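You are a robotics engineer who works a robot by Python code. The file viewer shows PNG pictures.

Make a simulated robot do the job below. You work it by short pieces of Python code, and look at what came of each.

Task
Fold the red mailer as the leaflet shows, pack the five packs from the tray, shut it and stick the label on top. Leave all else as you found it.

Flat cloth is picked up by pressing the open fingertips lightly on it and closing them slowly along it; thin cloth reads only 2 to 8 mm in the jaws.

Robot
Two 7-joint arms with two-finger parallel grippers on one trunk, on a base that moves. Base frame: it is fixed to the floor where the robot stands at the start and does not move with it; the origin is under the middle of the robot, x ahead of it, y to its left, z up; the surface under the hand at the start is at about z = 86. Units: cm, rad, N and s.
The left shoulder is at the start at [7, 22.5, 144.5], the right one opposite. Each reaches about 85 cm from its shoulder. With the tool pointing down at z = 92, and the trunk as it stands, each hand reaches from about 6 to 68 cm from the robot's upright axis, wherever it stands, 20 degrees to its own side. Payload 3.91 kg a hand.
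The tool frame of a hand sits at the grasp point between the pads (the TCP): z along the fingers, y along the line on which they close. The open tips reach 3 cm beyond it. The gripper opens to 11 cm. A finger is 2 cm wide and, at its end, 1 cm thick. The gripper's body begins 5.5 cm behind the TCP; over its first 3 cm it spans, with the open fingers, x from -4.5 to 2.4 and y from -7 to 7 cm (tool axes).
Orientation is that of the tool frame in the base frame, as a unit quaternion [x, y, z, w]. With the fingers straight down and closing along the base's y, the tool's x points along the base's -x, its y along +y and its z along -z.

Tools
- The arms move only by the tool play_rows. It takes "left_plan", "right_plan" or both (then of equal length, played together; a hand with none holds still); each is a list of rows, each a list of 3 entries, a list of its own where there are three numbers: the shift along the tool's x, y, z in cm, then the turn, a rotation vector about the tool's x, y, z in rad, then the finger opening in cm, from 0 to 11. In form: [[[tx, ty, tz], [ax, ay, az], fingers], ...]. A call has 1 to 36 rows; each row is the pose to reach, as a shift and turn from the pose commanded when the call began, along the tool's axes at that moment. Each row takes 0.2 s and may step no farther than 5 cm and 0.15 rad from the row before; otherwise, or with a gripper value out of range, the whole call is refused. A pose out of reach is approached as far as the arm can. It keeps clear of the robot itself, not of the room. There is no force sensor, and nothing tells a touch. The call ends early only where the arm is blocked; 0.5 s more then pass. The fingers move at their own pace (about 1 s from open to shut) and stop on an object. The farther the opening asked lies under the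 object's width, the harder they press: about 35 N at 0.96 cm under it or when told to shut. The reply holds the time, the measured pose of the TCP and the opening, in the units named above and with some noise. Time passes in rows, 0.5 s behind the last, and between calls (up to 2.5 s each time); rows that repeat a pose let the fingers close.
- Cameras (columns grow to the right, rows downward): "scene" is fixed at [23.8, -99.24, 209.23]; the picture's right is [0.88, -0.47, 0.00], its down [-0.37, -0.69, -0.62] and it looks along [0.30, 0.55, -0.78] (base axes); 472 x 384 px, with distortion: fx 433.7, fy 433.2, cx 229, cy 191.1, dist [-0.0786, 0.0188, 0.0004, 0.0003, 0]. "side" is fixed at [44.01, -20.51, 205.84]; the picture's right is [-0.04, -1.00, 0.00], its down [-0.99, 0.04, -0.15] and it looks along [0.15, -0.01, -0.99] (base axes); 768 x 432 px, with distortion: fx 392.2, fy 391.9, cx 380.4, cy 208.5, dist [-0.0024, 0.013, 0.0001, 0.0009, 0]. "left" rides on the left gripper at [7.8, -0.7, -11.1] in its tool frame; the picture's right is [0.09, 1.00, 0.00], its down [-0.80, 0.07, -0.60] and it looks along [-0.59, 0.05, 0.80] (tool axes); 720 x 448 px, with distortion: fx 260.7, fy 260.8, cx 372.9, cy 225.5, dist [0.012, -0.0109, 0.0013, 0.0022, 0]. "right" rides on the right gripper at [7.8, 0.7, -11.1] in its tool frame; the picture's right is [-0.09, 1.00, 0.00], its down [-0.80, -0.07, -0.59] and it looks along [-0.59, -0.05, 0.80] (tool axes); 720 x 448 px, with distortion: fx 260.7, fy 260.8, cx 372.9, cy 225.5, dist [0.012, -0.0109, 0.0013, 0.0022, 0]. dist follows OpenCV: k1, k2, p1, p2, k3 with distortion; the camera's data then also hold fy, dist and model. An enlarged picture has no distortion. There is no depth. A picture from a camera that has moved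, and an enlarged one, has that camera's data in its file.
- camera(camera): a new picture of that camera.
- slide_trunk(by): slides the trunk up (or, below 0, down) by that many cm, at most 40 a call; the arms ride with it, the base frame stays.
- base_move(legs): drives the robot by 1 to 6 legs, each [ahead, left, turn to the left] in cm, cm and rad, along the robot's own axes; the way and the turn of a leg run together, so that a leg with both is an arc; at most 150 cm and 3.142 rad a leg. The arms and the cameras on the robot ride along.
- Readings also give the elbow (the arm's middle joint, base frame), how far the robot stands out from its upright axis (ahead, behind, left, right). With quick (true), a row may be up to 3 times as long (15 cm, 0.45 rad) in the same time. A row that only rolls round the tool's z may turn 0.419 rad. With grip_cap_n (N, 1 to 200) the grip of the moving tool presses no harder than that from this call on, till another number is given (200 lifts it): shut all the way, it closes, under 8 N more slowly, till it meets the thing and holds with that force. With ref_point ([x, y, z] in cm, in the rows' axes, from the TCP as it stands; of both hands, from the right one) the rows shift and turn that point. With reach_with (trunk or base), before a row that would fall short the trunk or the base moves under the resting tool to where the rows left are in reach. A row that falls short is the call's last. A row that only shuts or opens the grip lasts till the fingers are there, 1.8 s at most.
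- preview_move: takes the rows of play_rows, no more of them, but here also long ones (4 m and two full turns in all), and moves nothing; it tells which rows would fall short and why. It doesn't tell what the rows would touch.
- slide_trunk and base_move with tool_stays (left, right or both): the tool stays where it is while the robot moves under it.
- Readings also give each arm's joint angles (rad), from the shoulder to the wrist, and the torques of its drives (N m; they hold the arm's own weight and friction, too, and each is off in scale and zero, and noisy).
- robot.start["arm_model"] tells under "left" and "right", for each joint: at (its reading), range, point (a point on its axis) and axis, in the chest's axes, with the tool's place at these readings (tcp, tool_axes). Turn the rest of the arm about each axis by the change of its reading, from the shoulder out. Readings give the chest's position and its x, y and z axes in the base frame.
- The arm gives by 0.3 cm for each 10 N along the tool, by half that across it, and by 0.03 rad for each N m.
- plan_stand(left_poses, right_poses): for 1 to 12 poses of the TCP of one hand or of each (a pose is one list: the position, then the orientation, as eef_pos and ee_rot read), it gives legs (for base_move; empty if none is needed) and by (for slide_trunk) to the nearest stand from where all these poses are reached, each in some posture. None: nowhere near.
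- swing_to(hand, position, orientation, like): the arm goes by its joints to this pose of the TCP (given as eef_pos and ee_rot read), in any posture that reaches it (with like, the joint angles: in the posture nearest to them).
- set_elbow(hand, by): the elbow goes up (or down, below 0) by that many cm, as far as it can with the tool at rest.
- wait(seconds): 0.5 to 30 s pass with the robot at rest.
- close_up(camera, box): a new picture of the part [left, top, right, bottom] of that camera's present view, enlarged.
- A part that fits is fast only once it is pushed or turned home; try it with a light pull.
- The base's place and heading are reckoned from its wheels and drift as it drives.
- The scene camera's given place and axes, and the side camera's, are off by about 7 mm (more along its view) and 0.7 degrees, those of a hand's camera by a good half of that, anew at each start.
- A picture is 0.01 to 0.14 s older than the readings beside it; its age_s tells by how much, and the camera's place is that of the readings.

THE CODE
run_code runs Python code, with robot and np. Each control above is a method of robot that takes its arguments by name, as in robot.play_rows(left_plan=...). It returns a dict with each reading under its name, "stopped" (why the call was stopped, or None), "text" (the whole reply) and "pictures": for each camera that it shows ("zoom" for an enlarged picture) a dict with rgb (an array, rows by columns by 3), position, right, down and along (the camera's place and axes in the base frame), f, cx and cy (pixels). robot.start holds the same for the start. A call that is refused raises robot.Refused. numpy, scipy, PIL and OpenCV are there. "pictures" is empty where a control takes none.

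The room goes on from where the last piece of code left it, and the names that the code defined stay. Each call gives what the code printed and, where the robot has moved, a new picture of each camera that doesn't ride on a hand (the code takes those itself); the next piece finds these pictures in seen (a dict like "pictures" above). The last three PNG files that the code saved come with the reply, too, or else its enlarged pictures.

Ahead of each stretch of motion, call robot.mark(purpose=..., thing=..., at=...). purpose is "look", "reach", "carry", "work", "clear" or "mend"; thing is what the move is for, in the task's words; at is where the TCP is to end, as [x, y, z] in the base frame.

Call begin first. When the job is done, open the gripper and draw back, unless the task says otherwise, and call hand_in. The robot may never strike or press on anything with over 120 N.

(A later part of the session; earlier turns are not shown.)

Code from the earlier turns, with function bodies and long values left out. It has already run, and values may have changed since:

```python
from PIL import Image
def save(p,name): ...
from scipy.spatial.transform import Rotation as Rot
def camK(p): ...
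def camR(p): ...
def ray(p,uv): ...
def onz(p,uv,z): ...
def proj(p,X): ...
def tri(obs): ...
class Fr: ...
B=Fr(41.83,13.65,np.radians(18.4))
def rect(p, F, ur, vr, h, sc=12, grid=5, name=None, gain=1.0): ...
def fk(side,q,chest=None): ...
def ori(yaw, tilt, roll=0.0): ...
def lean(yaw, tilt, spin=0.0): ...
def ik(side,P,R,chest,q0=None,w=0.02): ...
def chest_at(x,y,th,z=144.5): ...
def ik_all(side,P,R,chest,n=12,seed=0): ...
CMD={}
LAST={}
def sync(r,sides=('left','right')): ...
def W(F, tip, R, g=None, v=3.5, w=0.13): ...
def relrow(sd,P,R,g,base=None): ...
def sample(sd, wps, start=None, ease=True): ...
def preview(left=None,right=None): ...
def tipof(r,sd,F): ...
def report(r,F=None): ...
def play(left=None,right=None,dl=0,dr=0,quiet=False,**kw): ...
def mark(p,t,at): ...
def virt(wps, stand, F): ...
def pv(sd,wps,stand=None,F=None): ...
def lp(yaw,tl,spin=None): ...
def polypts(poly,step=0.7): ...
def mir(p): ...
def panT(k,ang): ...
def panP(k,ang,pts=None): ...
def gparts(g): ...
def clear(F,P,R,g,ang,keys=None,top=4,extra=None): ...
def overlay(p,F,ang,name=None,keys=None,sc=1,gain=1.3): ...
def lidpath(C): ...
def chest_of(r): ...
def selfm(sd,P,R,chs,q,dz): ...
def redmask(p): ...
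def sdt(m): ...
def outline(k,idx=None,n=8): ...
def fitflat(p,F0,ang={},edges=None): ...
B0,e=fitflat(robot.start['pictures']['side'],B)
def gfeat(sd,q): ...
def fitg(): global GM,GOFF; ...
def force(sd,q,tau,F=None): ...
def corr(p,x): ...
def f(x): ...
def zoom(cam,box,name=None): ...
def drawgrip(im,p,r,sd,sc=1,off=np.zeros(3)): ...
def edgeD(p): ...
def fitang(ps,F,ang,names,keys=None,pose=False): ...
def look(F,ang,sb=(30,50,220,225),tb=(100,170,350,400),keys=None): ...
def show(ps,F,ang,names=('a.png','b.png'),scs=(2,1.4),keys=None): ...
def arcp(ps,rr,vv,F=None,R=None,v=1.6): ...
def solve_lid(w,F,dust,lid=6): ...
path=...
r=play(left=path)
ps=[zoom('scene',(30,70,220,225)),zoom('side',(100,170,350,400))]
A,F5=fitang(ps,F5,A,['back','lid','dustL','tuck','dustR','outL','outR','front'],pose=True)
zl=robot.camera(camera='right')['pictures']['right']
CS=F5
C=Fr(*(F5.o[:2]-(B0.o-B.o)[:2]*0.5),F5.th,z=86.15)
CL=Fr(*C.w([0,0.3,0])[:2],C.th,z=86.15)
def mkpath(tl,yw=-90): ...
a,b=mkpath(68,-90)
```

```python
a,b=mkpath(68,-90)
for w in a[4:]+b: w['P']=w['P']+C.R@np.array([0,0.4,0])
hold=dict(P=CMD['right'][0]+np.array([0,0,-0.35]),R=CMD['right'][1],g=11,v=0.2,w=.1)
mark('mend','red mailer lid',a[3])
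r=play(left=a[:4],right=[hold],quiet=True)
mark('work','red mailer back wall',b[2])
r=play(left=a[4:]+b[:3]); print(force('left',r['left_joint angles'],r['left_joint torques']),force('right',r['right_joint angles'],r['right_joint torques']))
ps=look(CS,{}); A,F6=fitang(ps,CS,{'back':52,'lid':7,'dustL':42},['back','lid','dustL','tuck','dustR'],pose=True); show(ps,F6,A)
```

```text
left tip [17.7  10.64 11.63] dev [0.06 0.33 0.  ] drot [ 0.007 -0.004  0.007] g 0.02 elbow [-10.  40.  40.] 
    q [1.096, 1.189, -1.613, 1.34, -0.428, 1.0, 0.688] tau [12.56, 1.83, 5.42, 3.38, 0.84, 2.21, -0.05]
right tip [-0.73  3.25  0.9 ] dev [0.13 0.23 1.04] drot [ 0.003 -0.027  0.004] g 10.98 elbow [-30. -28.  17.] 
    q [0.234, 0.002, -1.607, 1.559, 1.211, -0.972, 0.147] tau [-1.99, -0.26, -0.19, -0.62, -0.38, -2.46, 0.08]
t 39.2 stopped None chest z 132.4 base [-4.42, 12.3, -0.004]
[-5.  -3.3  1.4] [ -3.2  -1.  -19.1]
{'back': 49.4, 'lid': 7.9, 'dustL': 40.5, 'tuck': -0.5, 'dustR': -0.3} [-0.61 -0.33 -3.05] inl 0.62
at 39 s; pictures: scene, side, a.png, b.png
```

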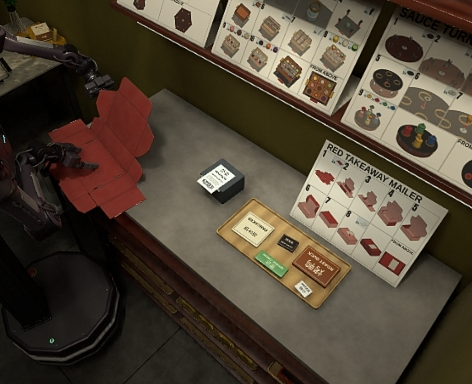

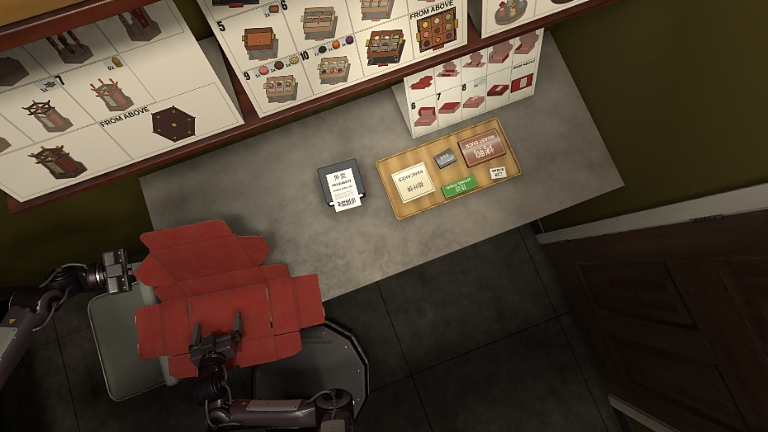

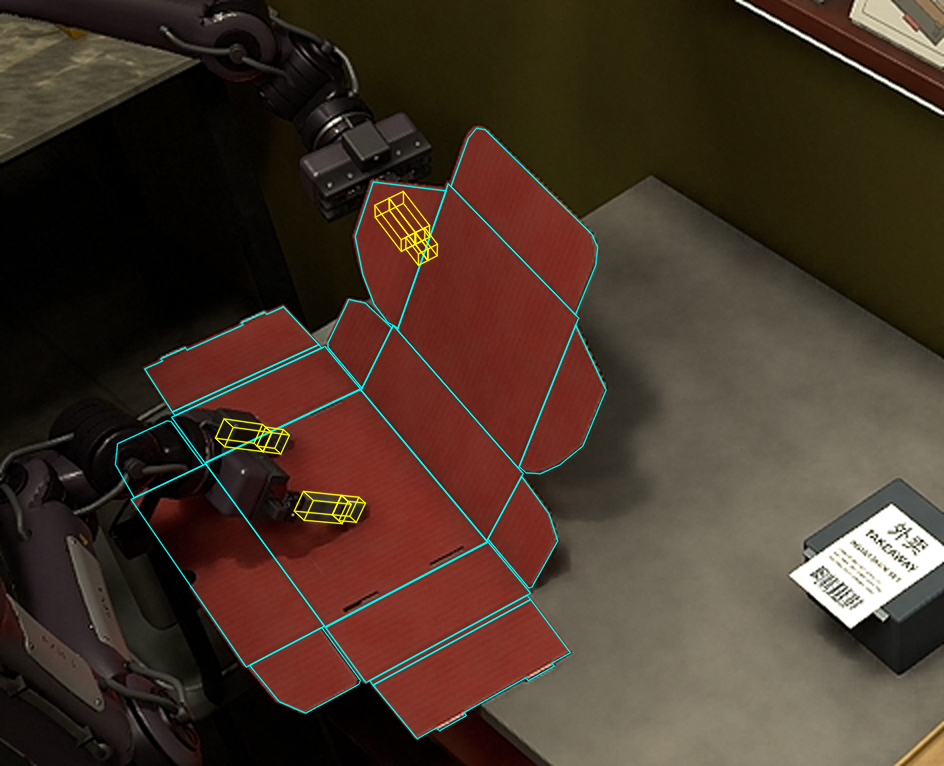

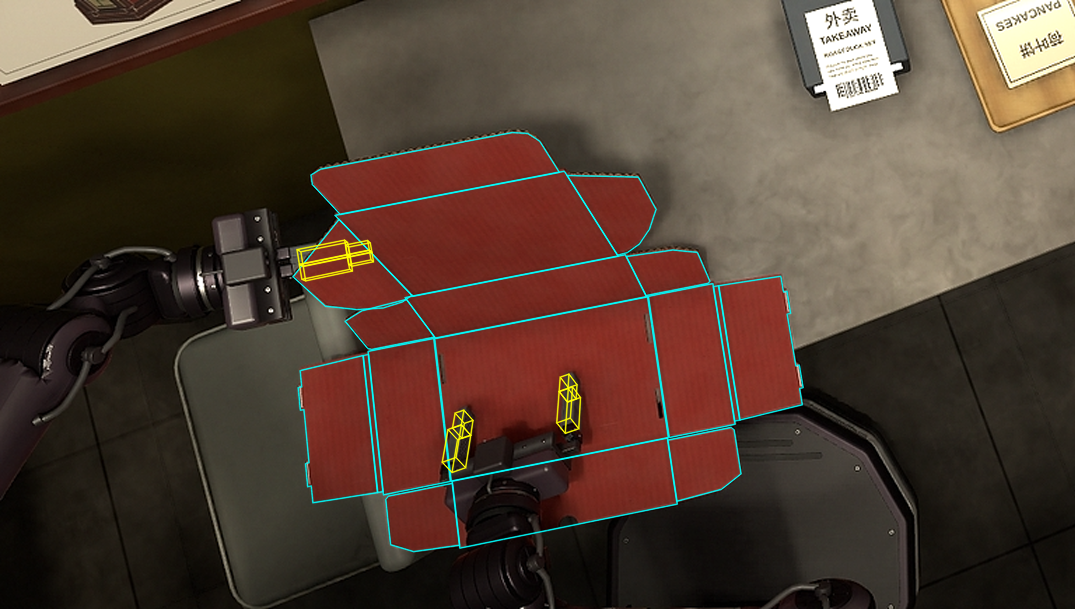

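```python
CS=F6; C=Fr(*(F6.o[:2]-(B0.o-B.o)[:2]*0.5),F6.th,z=86.15); CL=C
print(tipof(LAST['r'],'left',C))
R1=lean(-90,70,-90)
a=[arcp(38,15.3,11.8,R=R1,v=1.6),arcp(20,15.3,11.8,R=R1,v=1.6)]
b=[arcp(20,15.3,9.5,R=R1,v=1.2),arcp(35,15.2,9.5,R=R1,v=1.8),arcp(50,15,9.5,R=R1,v=2),arcp(65,14.7,9.5,R=R1,v=2),arcp(80,14.4,9.5,R=R1,v=2),arcp(92,14.1,9.5,R=R1,v=1.8),arcp(102,14,9.5,R=R1,v=1.5)]
print(pv('left',a+b))
mark('mend','red mailer lid',a[-1])
r=play(left=a); print(force('left',r['left_joint angles'],r['left_joint torques']))
ps=look(CS,{}); A,F7=fitang(ps,CS,{'back':34,'lid':-3,'dustL':42},['back','lid','dustL','tuck','dustR'],pose=True); show(ps,F7,A)
for w in b[:1]: print(clear(CL,w['P'],w['R'],0,A,top=6))
```

```text
[17.70412281 11.9199897  11.62619386]
every row is in reach
left tip [22.31 12.01  5.12] dev [ 0.08  0.21 -0.11] drot [0.001 0.    0.001] g 0.02 elbow [-6. 32. 35.] 
    q [1.059, 0.824, -1.717, 0.768, -0.377, 1.288, 0.613] tau [14.29, 3.3, 3.56, -0.08, 0.62, 1.41, -0.01]
right tip [-0.29  3.51  0.9 ] dev [0.13 0.18 1.04] drot [ 0.004 -0.027  0.001] g 10.98 elbow [-27. -29.  17.] 
    q [0.234, 0.0, -1.609, 1.557, 1.215, -0.972, 0.143] tau [-2.17, -0.69, -0.17, -0.77, -0.49, -2.39, 0.18]
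t 41.0 stopped None chest z 132.34 base [-4.42, 12.3, -0.004]
[-2.6 -0.3 -0.6]
{'back': 24.8, 'lid': 0.6, 'dustL': 41.4, 'tuck': 1.9, 'dustR': -1.8} [ 0.18 -0.05 -0.2 ] inl 0.64
[(-0.3, 'dustL', 'fin-'), (-0.1, 'lid', 'fin-'), (-0.1, 'lid', 'tip-'), (-0.0, 'dustL', 'fin+'), (0.0, 'dustL', 'tip-'), (-0.0, 'lid', 'fin+')]
at 41 s; pictures: scene, side, a.png, b.png
```

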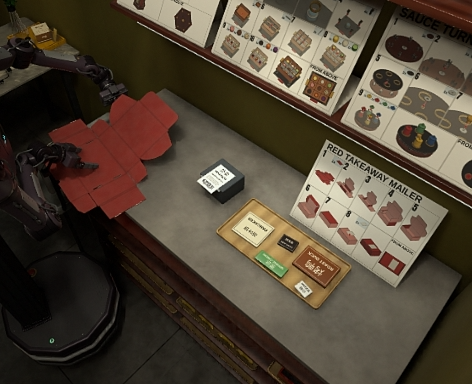

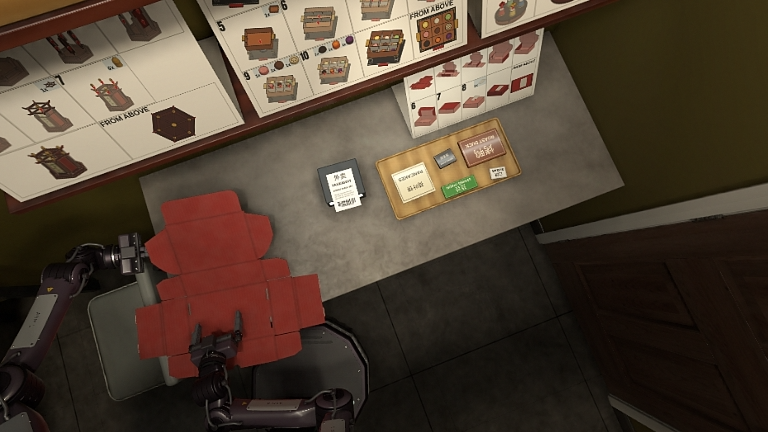

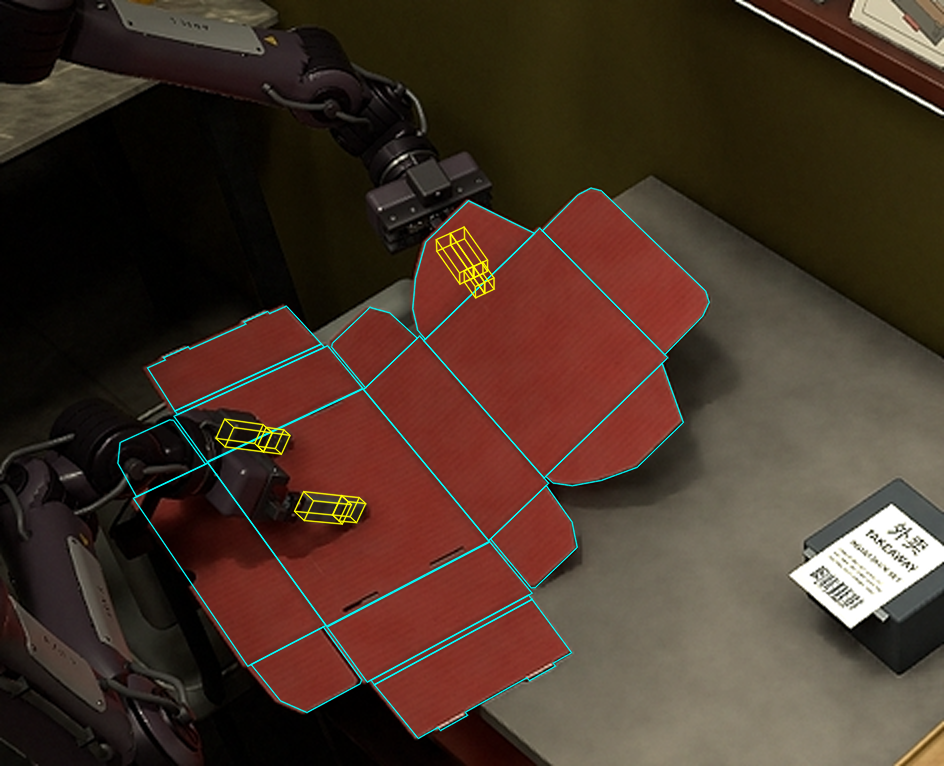

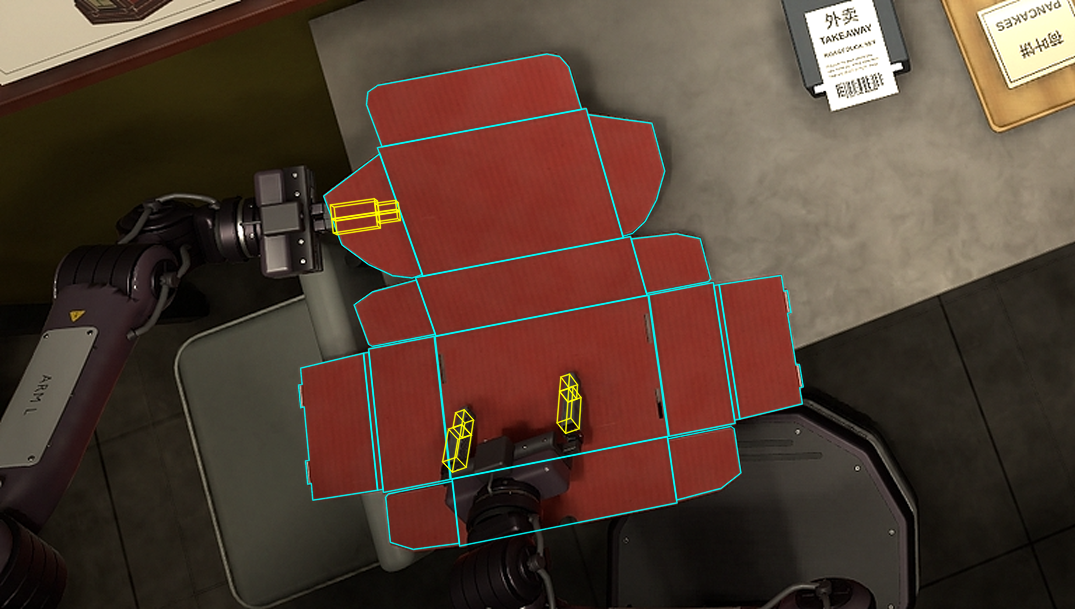

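```python
w=W(C,(23.2,11.6,1.7),R1,0,v=1.4); print(pv('left',[w]))
r=play(left=[w]); print(force('left',r['left_joint angles'],r['left_joint torques']))
ps=look(CS,{}); A,F7=fitang(ps,CS,{'back':20,'lid':-3,'dustL':42},['back','lid','dustL','tuck','dustR'],pose=True); show(ps[:1],F7,A)
zl=zoom('left',[230,130,510,330]); Image.fromarray(np.clip(zl['rgb'][::-1,::-1]*1.5,0,255).astype('uint8')).save('b.png')
w=W(C,(23.2,9.5,2.0),R1,0); print(clear(CL,w['P'],w['R'],0,A,top=6))
```

```text
every row is in reach
left tip [23.15 11.59  1.52] dev [-0.05 -0.01 -0.18] drot [ 0.002 -0.001 -0.   ] g 0.02 elbow [-4. 27. 32.] 
    q [0.986, 0.628, -1.745, 0.442, -0.288, 1.422, 0.641] tau [15.26, 4.17, 2.57, -1.97, 0.66, 1.09, -0.01]
right tip [-0.31  3.48  0.9 ] dev [0.12 0.15 1.04] drot [ 0.004 -0.027  0.001] g 10.98 elbow [-27. -29.  17.] 
    q [0.234, -0.002, -1.609, 1.555, 1.213, -0.972, 0.143] tau [-2.15, -0.45, -0.23, -0.4, -0.52, -2.39, 0.16]
t 42.6 stopped None chest z 132.32 base [-4.42, 12.3, -0.004]
[-1.   1.1 -0.6]
{'back': 12.8, 'lid': -1.3, 'dustL': 45.0, 'tuck': -3.2, 'dustR': -3.2} [ 0.17 -0.04 -0.25] inl 0.71
[(-0.3, 'dustL', 'fin-'), (-0.2, 'lid', 'tip-'), (-0.1, 'dustL', 'fin+'), (-0.1, 'lid', 'fin+'), (-0.1, 'lid', 'fin-'), (-0.1, 'lid', 'tip+')]
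at 43 s; pictures: scene, side, a.png, b.png
```

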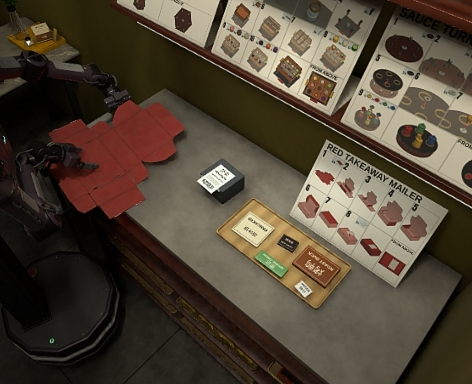

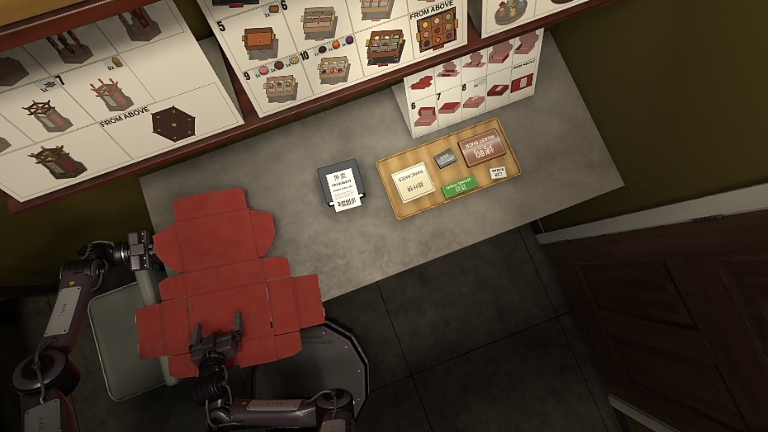

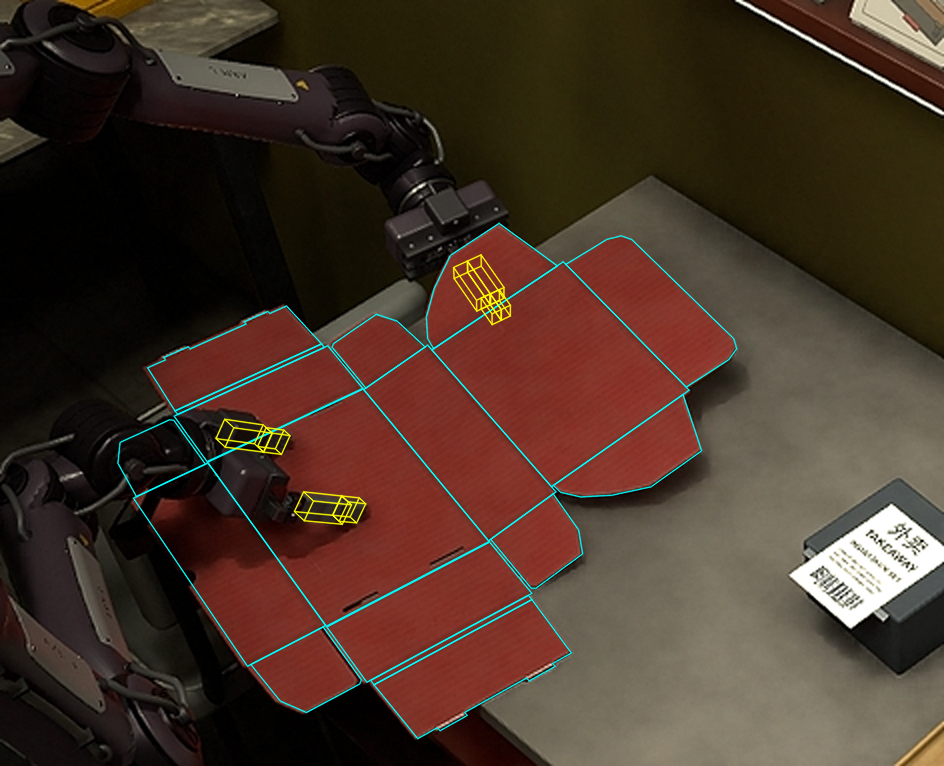

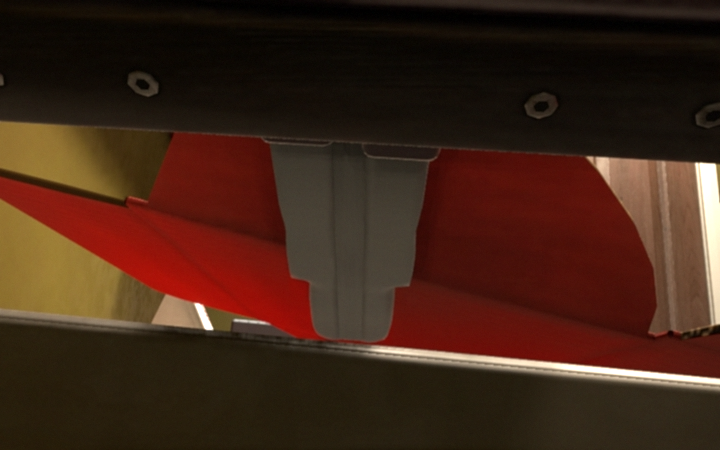

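```python
CS=F7; C=Fr(*(F7.o[:2]-(B0.o-B.o)[:2]*0.5),F7.th,z=86.15); CL=C
b=[W(C,(23.0,10.5,1.65),R1,0,v=0.8),W(C,(23.0,9.6,2.2),R1,0,v=0.9),arcp(20,15.2,9.6,R=R1,v=1.5),arcp(35,15.1,9.6,R=R1,v=1.8),arcp(50,15,9.6,R=R1,v=2),arcp(65,14.7,9.6,R=R1,v=2)]
c=[arcp(80,14.4,9.6,R=R1,v=2),arcp(92,14.1,9.6,R=R1,v=1.8),arcp(104,14,9.6,R=R1,v=1.8),arcp(117,13.8,9.6,R=R1,v=1.5)]
print(pv('left',b+c))
mark('work','red mailer back wall',c[-1])
r=play(left=b); print(force('left',r['left_joint angles'],r['left_joint torques']))
ps=look(CS,{}); A,F8=fitang(ps,CS,{'back':66,'lid':8,'dustL':42},['back','lid','dustL','tuck','dustR'],pose=True); show(ps,F8,A)
print(tipof(r,'left',F8))
```

```text
every row is in reach
left tip [14.14  9.62 13.54] dev [0.07 0.02 0.22] drot [ 0.001 -0.003  0.001] g 0.02 elbow [-14.  41.  41.] 
    q [1.098, 1.251, -1.614, 1.489, -0.41, 0.991, 0.7] tau [10.95, 4.25, 5.74, 1.63, 0.75, 1.61, -0.06]
right tip [-0.47  3.58  0.9 ] dev [0.13 0.21 1.04] drot [ 0.004 -0.027  0.001] g 10.98 elbow [-27. -29.  17.] 
    q [0.234, 0.0, -1.609, 1.559, 1.211, -0.972, 0.145] tau [-2.08, -0.59, -0.18, -0.65, -0.16, -2.49, 0.1]
t 45.4 stopped None chest z 132.34 base [-4.41, 12.3, -0.004]
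[-3.6  1.2  0.6]
{'back': 66.9, 'lid': 7.1, 'dustL': 42.2, 'tuck': -1.1, 'dustR': -0.5} [-0.24  0.02  0.18] inl 0.61
[14.2721486   9.57732131 13.54213755]
at 45 s; pictures: scene, side, a.png, b.png
```

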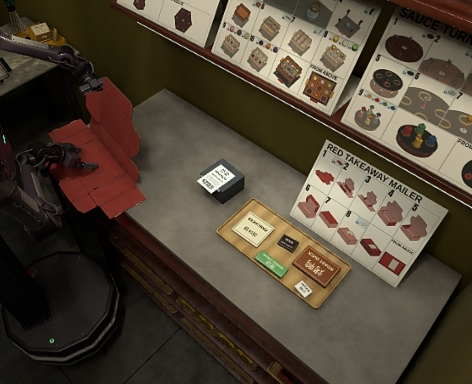

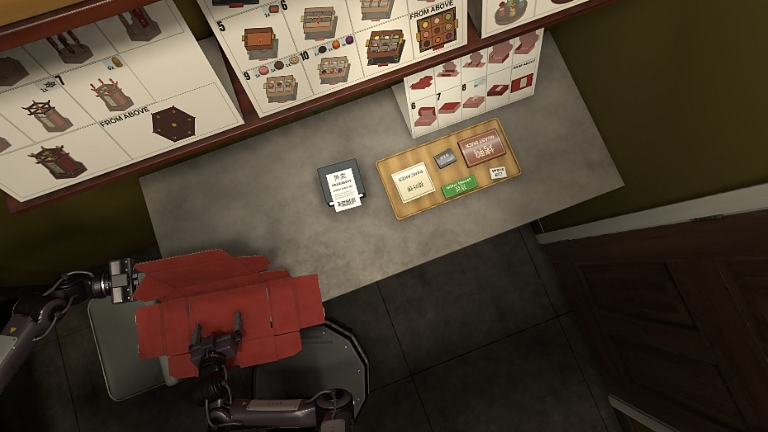

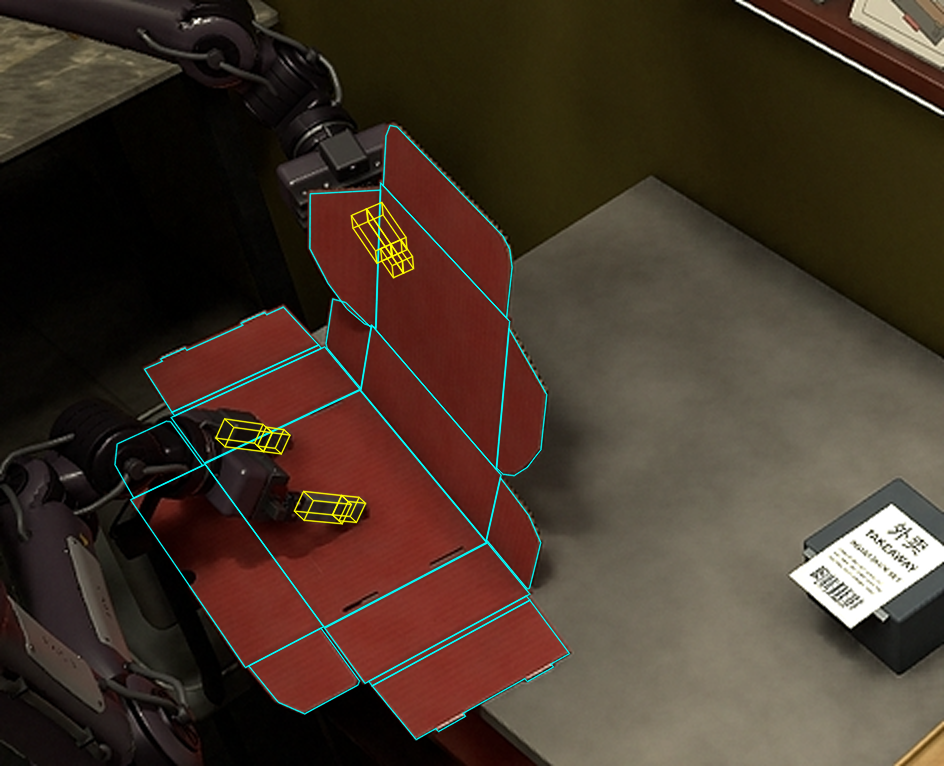

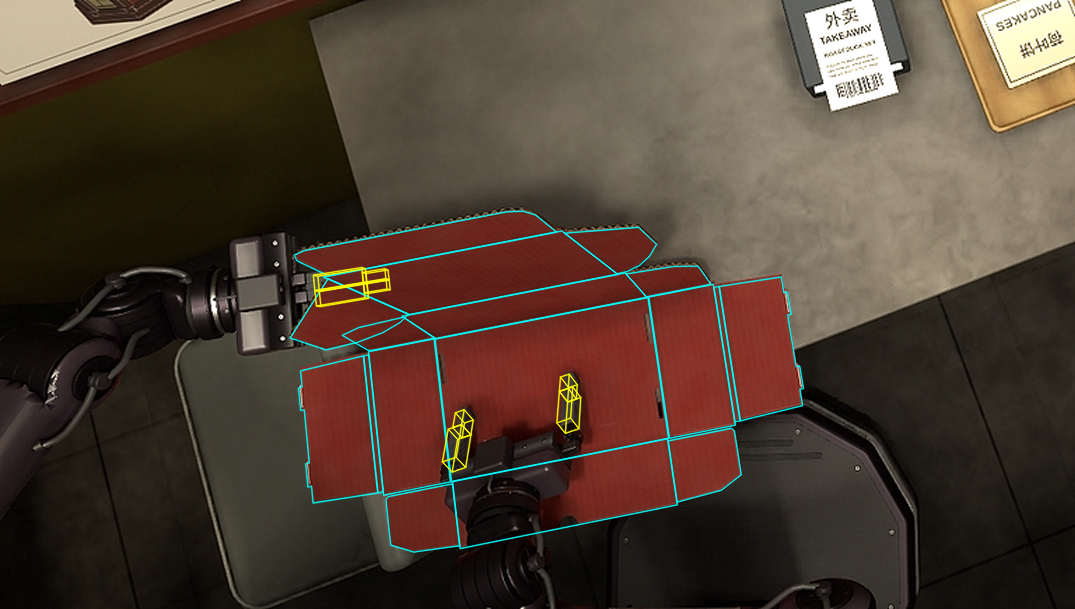

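```python
r=play(left=c); print(force('left',r['left_joint angles'],r['left_joint torques']))
ps=look(CS,{}); A,F8=fitang(ps,CS,{'back':119,'lid':8,'dustL':42},['back','lid','dustL','tuck','dustR'],pose=True); show(ps,F8,A)
print(tipof(r,'left',F8))
P=np.array(r['right_eef_pos']); R=Rot.from_quat(r['right_ee_rot']).as_matrix(); print(clear(F8,P,R,11,A,keys=['lid','tuck','back','dustL','dustR'],top=3))
```

```text
left tip [ 1.58  9.64 12.18] dev [-0.01  0.04 -0.12] drot [-0.002 -0.003  0.001] g 0.02 elbow [-21.  44.  44.] 
    q [0.913, 1.536, -1.649, 1.881, -0.246, 0.867, 0.642] tau [5.52, 7.11, 4.02, 2.27, 0.57, 1.1, -0.06]
right tip [-0.47  3.56  0.9 ] dev [0.13 0.19 1.04] drot [ 0.004 -0.027  0.001] g 10.98 elbow [-27. -29.  17.] 
    q [0.234, 0.0, -1.607, 1.557, 1.208, -0.974, 0.145] tau [-1.99, -0.65, 0.01, -0.69, -0.22, -2.43, 0.15]
t 47.5 stopped None chest z 132.47 base [-4.42, 12.3, -0.004]
[-2.6  2.2 -1.2]
{'back': 116.0, 'lid': 9.7, 'dustL': 42.7, 'tuck': -0.3, 'dustR': 1.2} [-0.25  0.01  0.  ] inl 0.55
[ 1.68751865  9.64781801 12.17865075]
[(4.4, 'lid', 'drum'), (4.4, 'tuck', 'drum'), (4.5, 'lid', 'box')]
at 47 s; pictures: scene, side, a.png, b.png
```

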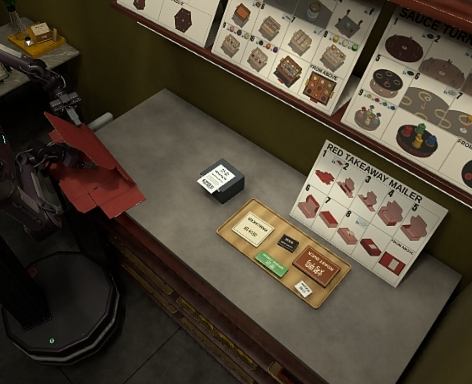

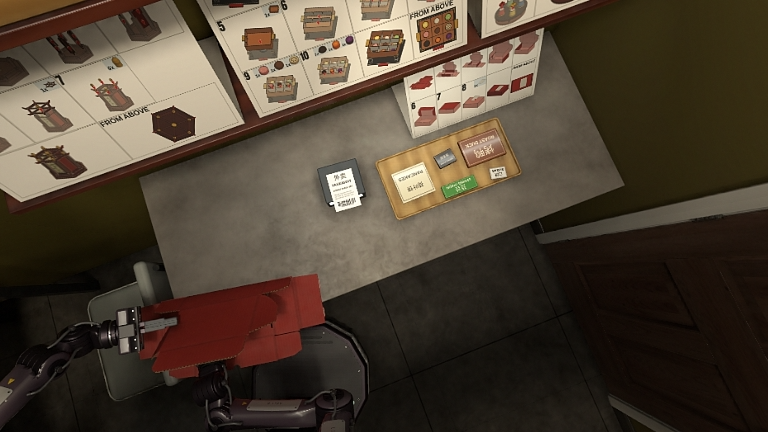

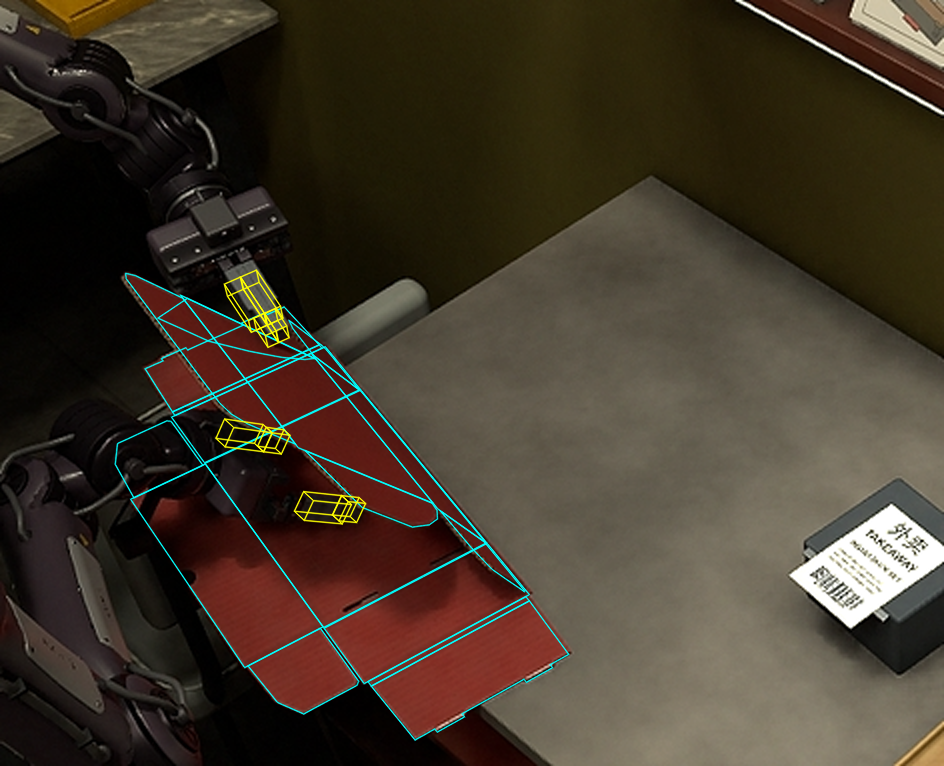

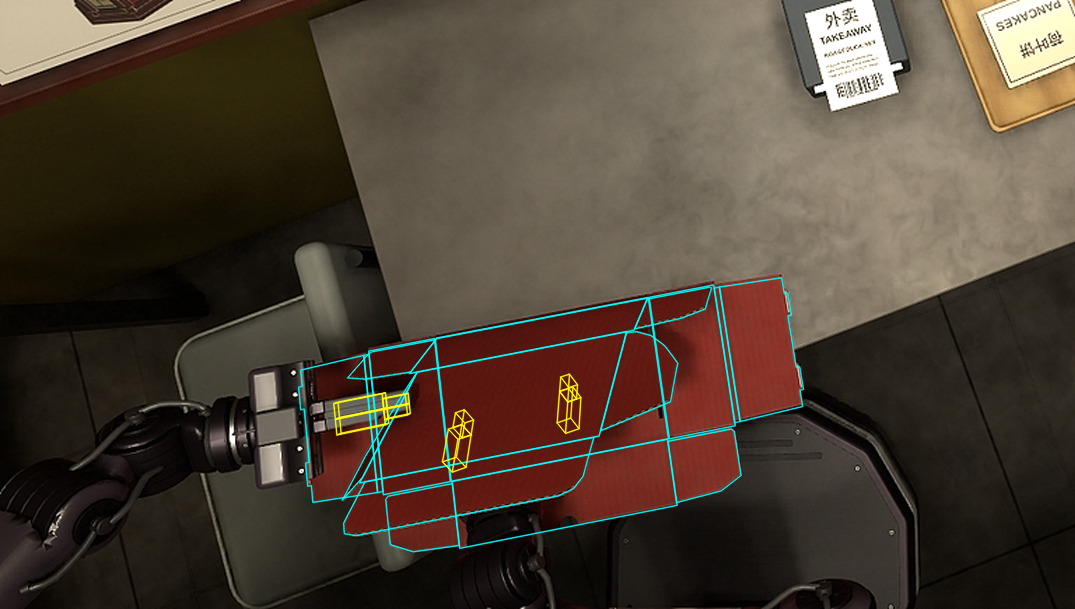

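```python
c=[arcp(123.5,13.6,9.6,R=R1,v=1.0)]; c2=dict(c[0]); c2['n']=4
back=[arcp(105,13.8,9.6,R=R1,v=1.8),arcp(88,14,9.6,R=R1,v=1.8),arcp(70,14,9.6,R=R1,v=1.8)]
print(pv('left',c+back))
r=play(left=c+[c2]+back); print(force('left',r['left_joint angles'],r['left_joint torques']))
ps=look(CS,{}); 
res=[fitang(ps,CS,{'back':b0,'lid':0,'dustL':42},['back','lid','dustL','tuck','dustR'],pose=True) for b0 in (75,83,90)]
A,F8=res[0]; show(ps,F8,A)
```

```text
every row is in reach
left tip [12.57  9.67 13.17] dev [-0.07  0.07  0.01] drot [-0.002 -0.003  0.001] g 0.02 elbow [-15.  41.  41.] 
    q [1.063, 1.279, -1.602, 1.531, -0.396, 0.977, 0.689] tau [9.98, 4.58, 5.57, 1.52, 0.8, 1.07, 0.01]
right tip [-0.47  3.56  0.9 ] dev [0.13 0.19 1.04] drot [ 0.004 -0.027  0.001] g 10.98 elbow [-27. -29.  17.] 
    q [0.232, 0.0, -1.607, 1.553, 1.206, -0.97, 0.148] tau [-2.05, -0.33, -0.09, -0.59, -0.22, -2.42, 0.11]
t 51.3 stopped None chest z 132.53 base [-4.42, 12.3, -0.004]
[-1.8  0.4 -1.4]
{'back': 74.4, 'lid': 2.2, 'dustL': 41.8, 'tuck': -0.2, 'dustR': -0.0} [-0.22  0.03  0.19] inl 0.64
{'back': 74.4, 'lid': 2.2, 'dustL': 41.8, 'tuck': -0.2, 'dustR': -0.0} [-0.22  0.03  0.19] inl 0.64
{'back': 74.3, 'lid': 2.2, 'dustL': 41.8, 'tuck': 81.3, 'dustR': 0.1} [-0.23  0.02  0.2 ] inl 0.51
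at 51 s; pictures: scene, side, a.png, b.png
```

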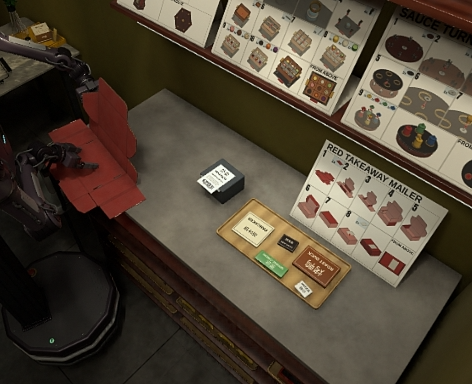

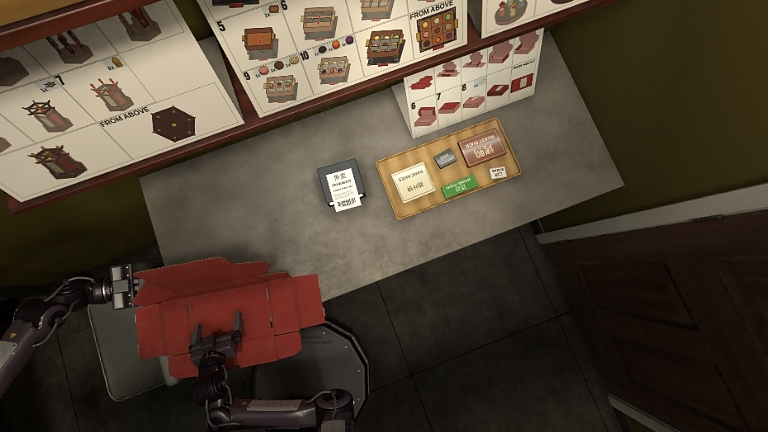

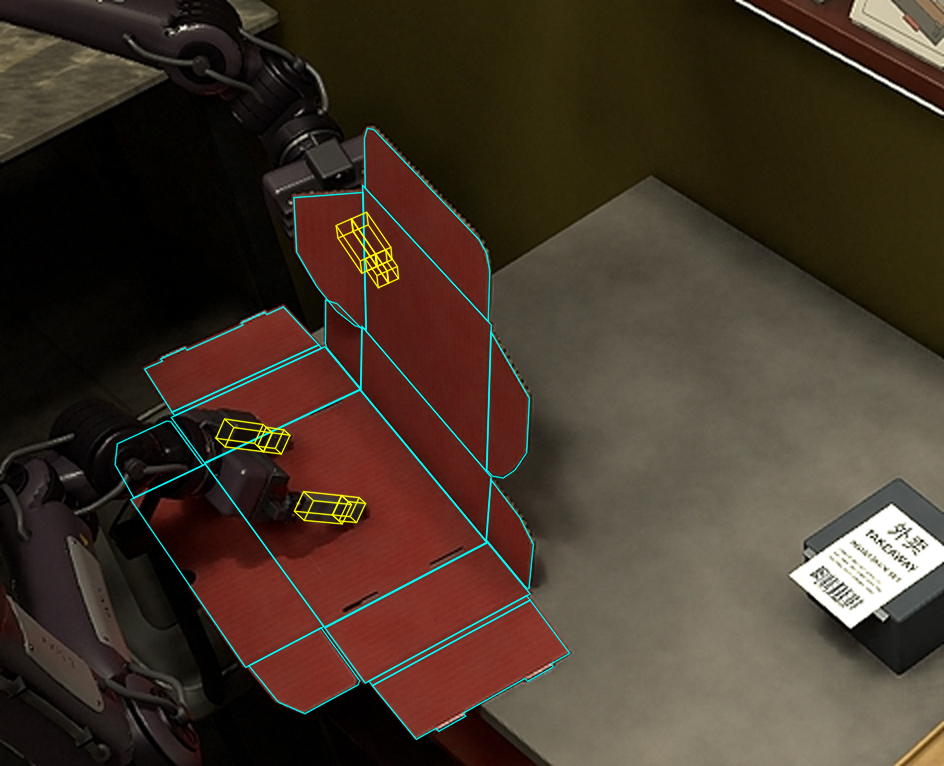

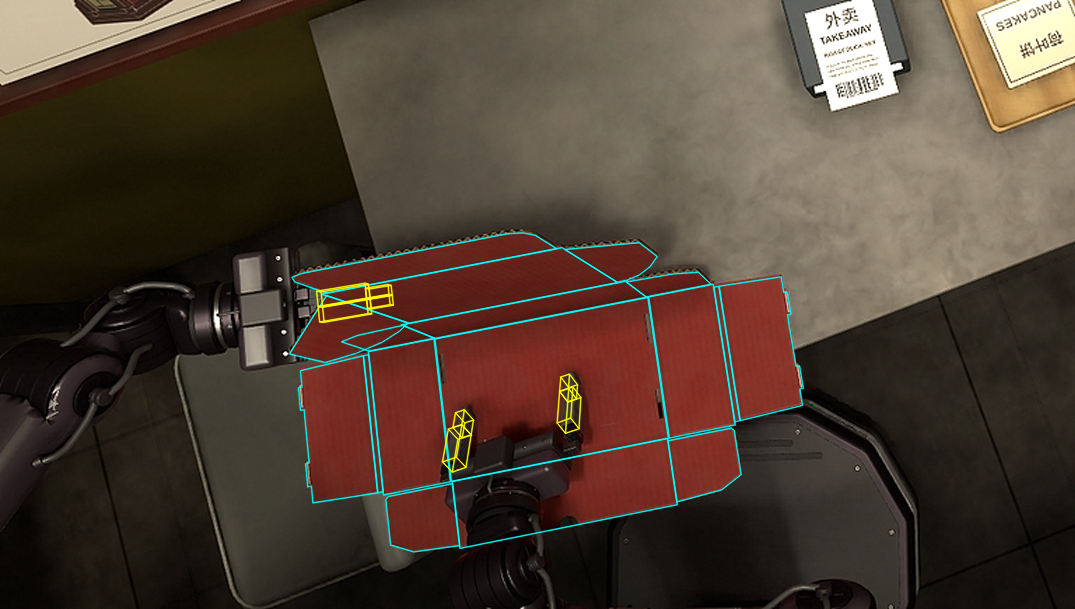

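```python
for k in range(2):
    r=robot.wait(seconds=8); LAST['r']=r
    ps=look(CS,{}); A,F8=fitang(ps,CS,{'back':75,'lid':1,'dustL':42},['back','lid','dustL','tuck','dustR'],pose=True); print(r['t'],tipof(r,'left',C),force('left',r['left_joint angles'],r['left_joint torques']))
zl=robot.camera(camera='left')['pictures']['left']; Image.fromarray(np.clip(zl['rgb'][::-1,::-1]*1.0,0,255).astype('uint8')).save('a.png')
```

```text
{'back': 74.4, 'lid': 2.1, 'dustL': 41.9, 'tuck': -0.6, 'dustR': -0.1} [-0.23  0.02  0.19] inl 0.62
59.3 [12.56135691  9.67221888 13.11865075] [-1.9  1.1 -1.1]
{'back': 74.4, 'lid': 2.2, 'dustL': 41.7, 'tuck': -0.9, 'dustR': -0.3} [-0.22  0.02  0.2 ] inl 0.61
67.3 [12.57124746  9.67074341 13.11865075] [-2.   1.4 -1. ]
at 67 s; pictures: scene, side, a.png
```

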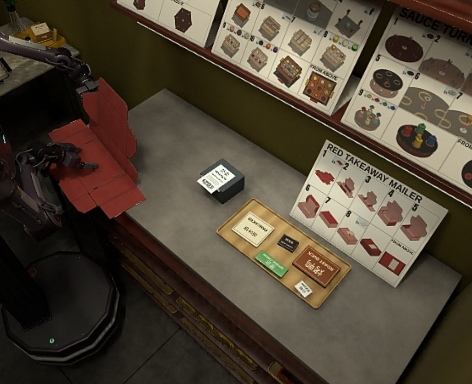

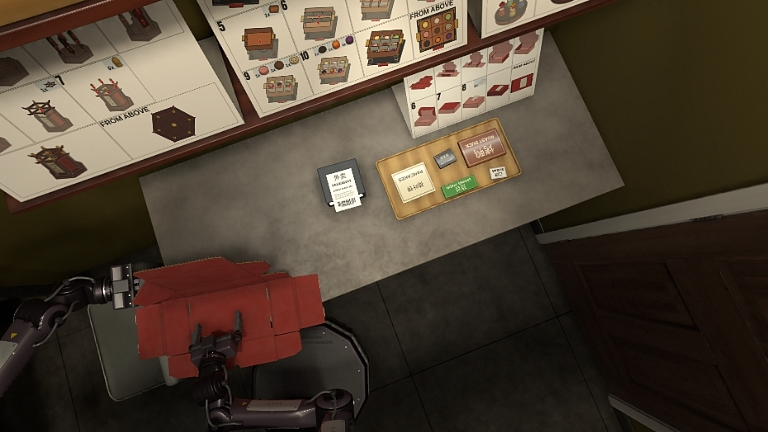

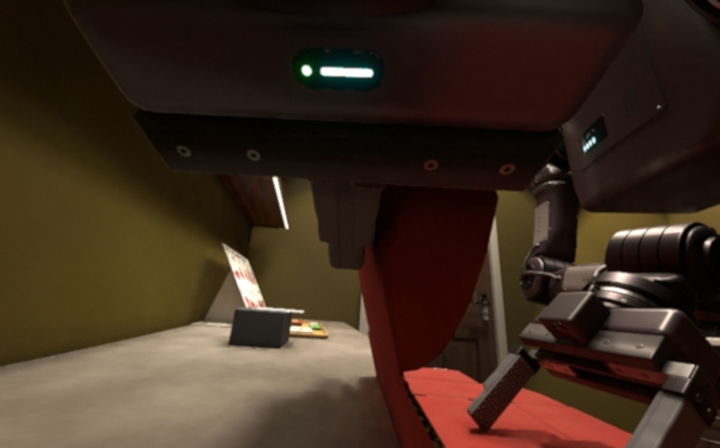

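```python
w=arcp(48,11.5,9.6,R=R1,v=1.4); print(pv('left',[w]),clear(C,w['P'],w['R'],0,{'back':55,'dustL':42}))
mark('work','red mailer back wall',w)
r=play(left=[w])
ps=look(CS,{}); 
res=[fitang(ps,CS,{'back':b0,'lid':0,'dustL':42},['back','lid','dustL','tuck','dustR'],pose=True) for b0 in (56,63,70)]
A,F8=res[1]; show(ps[:1],F8,A)
zl=robot.camera(camera='left')['pictures']['left']; Image.fromarray(np.clip(zl['rgb'][::-1,::-1]*1.0,0,255).astype('uint8')).save('b.png')
```

```text
every row is in reach [(-0.1, 'dustL', 'fin-'), (-0.1, 'lid', 'tip-'), (-0.0, 'dustL', 'tip-'), (-0.0, 'lid', 'fin-')]
left tip [15.51  9.34  8.53] dev [-0.03 -0.26 -0.03] drot [-0.005 -0.001 -0.002] g 0.02 elbow [-11.  39.  38.] 
    q [1.023, 1.11, -1.625, 1.292, -0.374, 1.044, 0.644] tau [11.69, 5.68, 5.13, 1.31, 0.76, 0.99, -0.03]
right tip [-0.49  3.56  0.89] dev [0.12 0.18 1.04] drot [ 0.005 -0.024  0.004] g 10.98 elbow [-27. -29.  17.] 
    q [0.232, 0.0, -1.607, 1.555, 1.208, -0.972, 0.148] tau [-1.96, -0.73, 0.09, -0.65, -0.34, -2.33, 0.17]
t 68.5 stopped None chest z 132.52 base [-4.42, 12.3, -0.004]
{'back': 57.2, 'lid': 1.7, 'dustL': 41.8, 'tuck': -1.1, 'dustR': 0.1} [-0.2   0.03  0.18] inl 0.64
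{'back': 57.2, 'lid': 1.7, 'dustL': 41.8, 'tuck': -1.1, 'dustR': 0.1} [-0.2   0.03  0.18] inl 0.64
{'back': 56.0, 'lid': 19.0, 'dustL': 18.4, 'tuck': 117.6, 'dustR': 20.1} [-0.24  0.02  0.12] inl 0.45
at 69 s; pictures: scene, side, a.png, b.png
```

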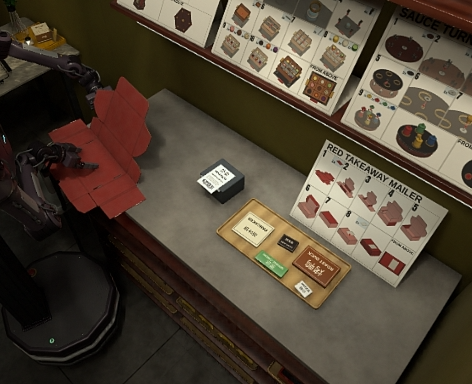

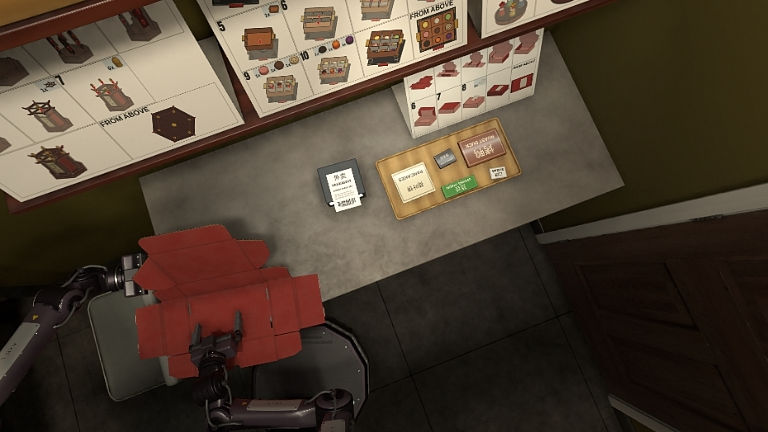

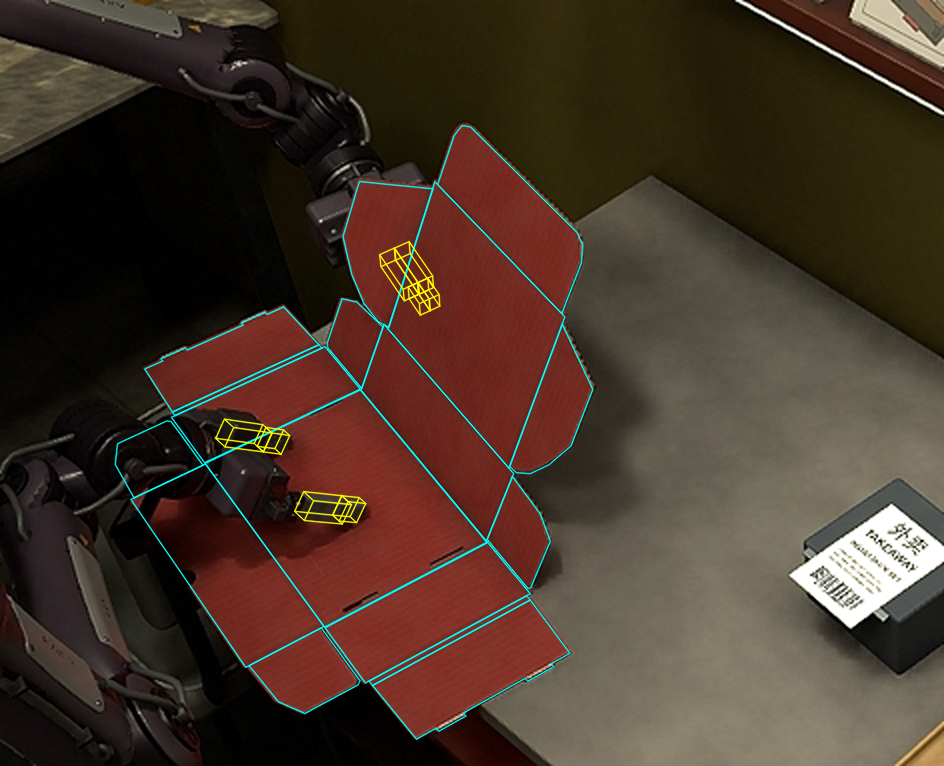

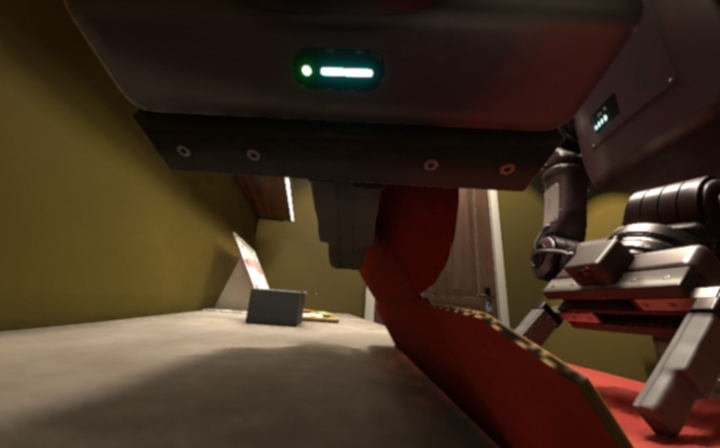

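```python
CS=Fr(*CS.w([-0.1,0.03,0])[:2],CS.th+np.radians(0.18),86.15); C=Fr(*(CS.o[:2]-(B0.o-B.o)[:2]*0.5),CS.th,z=86.15); CL=C
RS=lean(45,45,45)
t=tipof(LAST['r'],'right',C)
rp=[W(C,(t[0]-0.5,t[1]-1,3.0),lean(9,45,9),11,v=1.5),W(C,(1.5,-21,3.5),lean(40,45,40),6.5,v=4),W(C,(3.2,-23.5,2.0),RS,6.5,v=2),W(C,(3.2,-23.5,-0.15),RS,6.5,v=1.0)]
deep=[(65,11,70),(85,10.7,70),(105,10.4,68),(122,10.2,62),(138,10,55),(152,10,49),(162,10,46),(168,10,45)]
lp_=[arcp(ps_,rr,9.3 if tl>60 else 8.8,R=lean(-90,tl,-90),v=1.7) for ps_,rr,tl in deep]
print(pv('right',rp)); print(pv('left',lp_))
for w in lp_:
    tipl=C.l(w['P']+3*w['R'][:,2]); a0=np.degrees(np.arctan2(tipl[2],tipl[0]-7.85))
    for a in np.arange(a0,185,0.5):
        ang={'back':a,'lid':2,'dustL':42}
        if clear(C,w['P'],w['R'],0,ang,keys=['lid','back'],top=1)[0][0]>0.05: break
    print(tipl.round(1),round(a,1),[c for c in clear(C,w['P'],w['R'],0,ang,top=40) if c[2][:3] not in ('tip','fin')][:3],clear(C,rp[-1]['P'],rp[-1]['R'],6.5,ang,keys=['lid','dustR','bearR','tuck'],top=1))
```

```text
every row is in reach
every row is in reach
[12.5  9.3 10. ] 74.5 [(0.6, 'dustL', 'body'), (2.1, 'dustL', 'box'), (2.1, 'dustL', 'car-')] [(6.2, 'bearR', 'tip-')]
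[ 8.8  9.3 10.7] 92.5 [(0.6, 'dustL', 'body'), (2.5, 'dustL', 'car-'), (3.5, 'dustL', 'box')] [(6.2, 'bearR', 'tip-')]
[ 5.2  9.3 10. ] 111.5 [(1.3, 'dustL', 'body'), (3.1, 'dustL', 'car-'), (3.6, 'lid', 'car-')] [(6.0, 'bearR', 'tip+')]
[2.4 9.3 8.7] 127.5 [(2.3, 'dustL', 'body'), (3.5, 'dustL', 'car-'), (3.8, 'lid', 'car-')] [(5.0, 'bearR', 'tip+')]
[0.4 8.8 6.7] 143.5 [(3.6, 'dustL', 'body'), (3.9, 'dustL', 'car-'), (4.0, 'lid', 'car-')] [(3.7, 'bearR', 'tip+')]
[-1.   8.8  4.7] 158.5 [(4.7, 'dustL', 'car-'), (4.7, 'lid', 'car-'), (4.9, 'inL', 'cam')] [(2.4, 'bearR', 'tip+')]
[-1.7  8.8  3.1] 167.5 [(4.1, 'inL', 'cam'), (5.0, 'bearL', 'car+'), (5.0, 'dustL', 'car-')] [(1.8, 'bearR', 'tip+')]
[-1.9  8.8  2.1] 173.0 [(3.4, 'inL', 'cam'), (4.8, 'bearL', 'car+'), (5.1, 'back', 'car+')] [(1.6, 'bearR', 'tip+')]
at 69 s; pictures: scene, side
```

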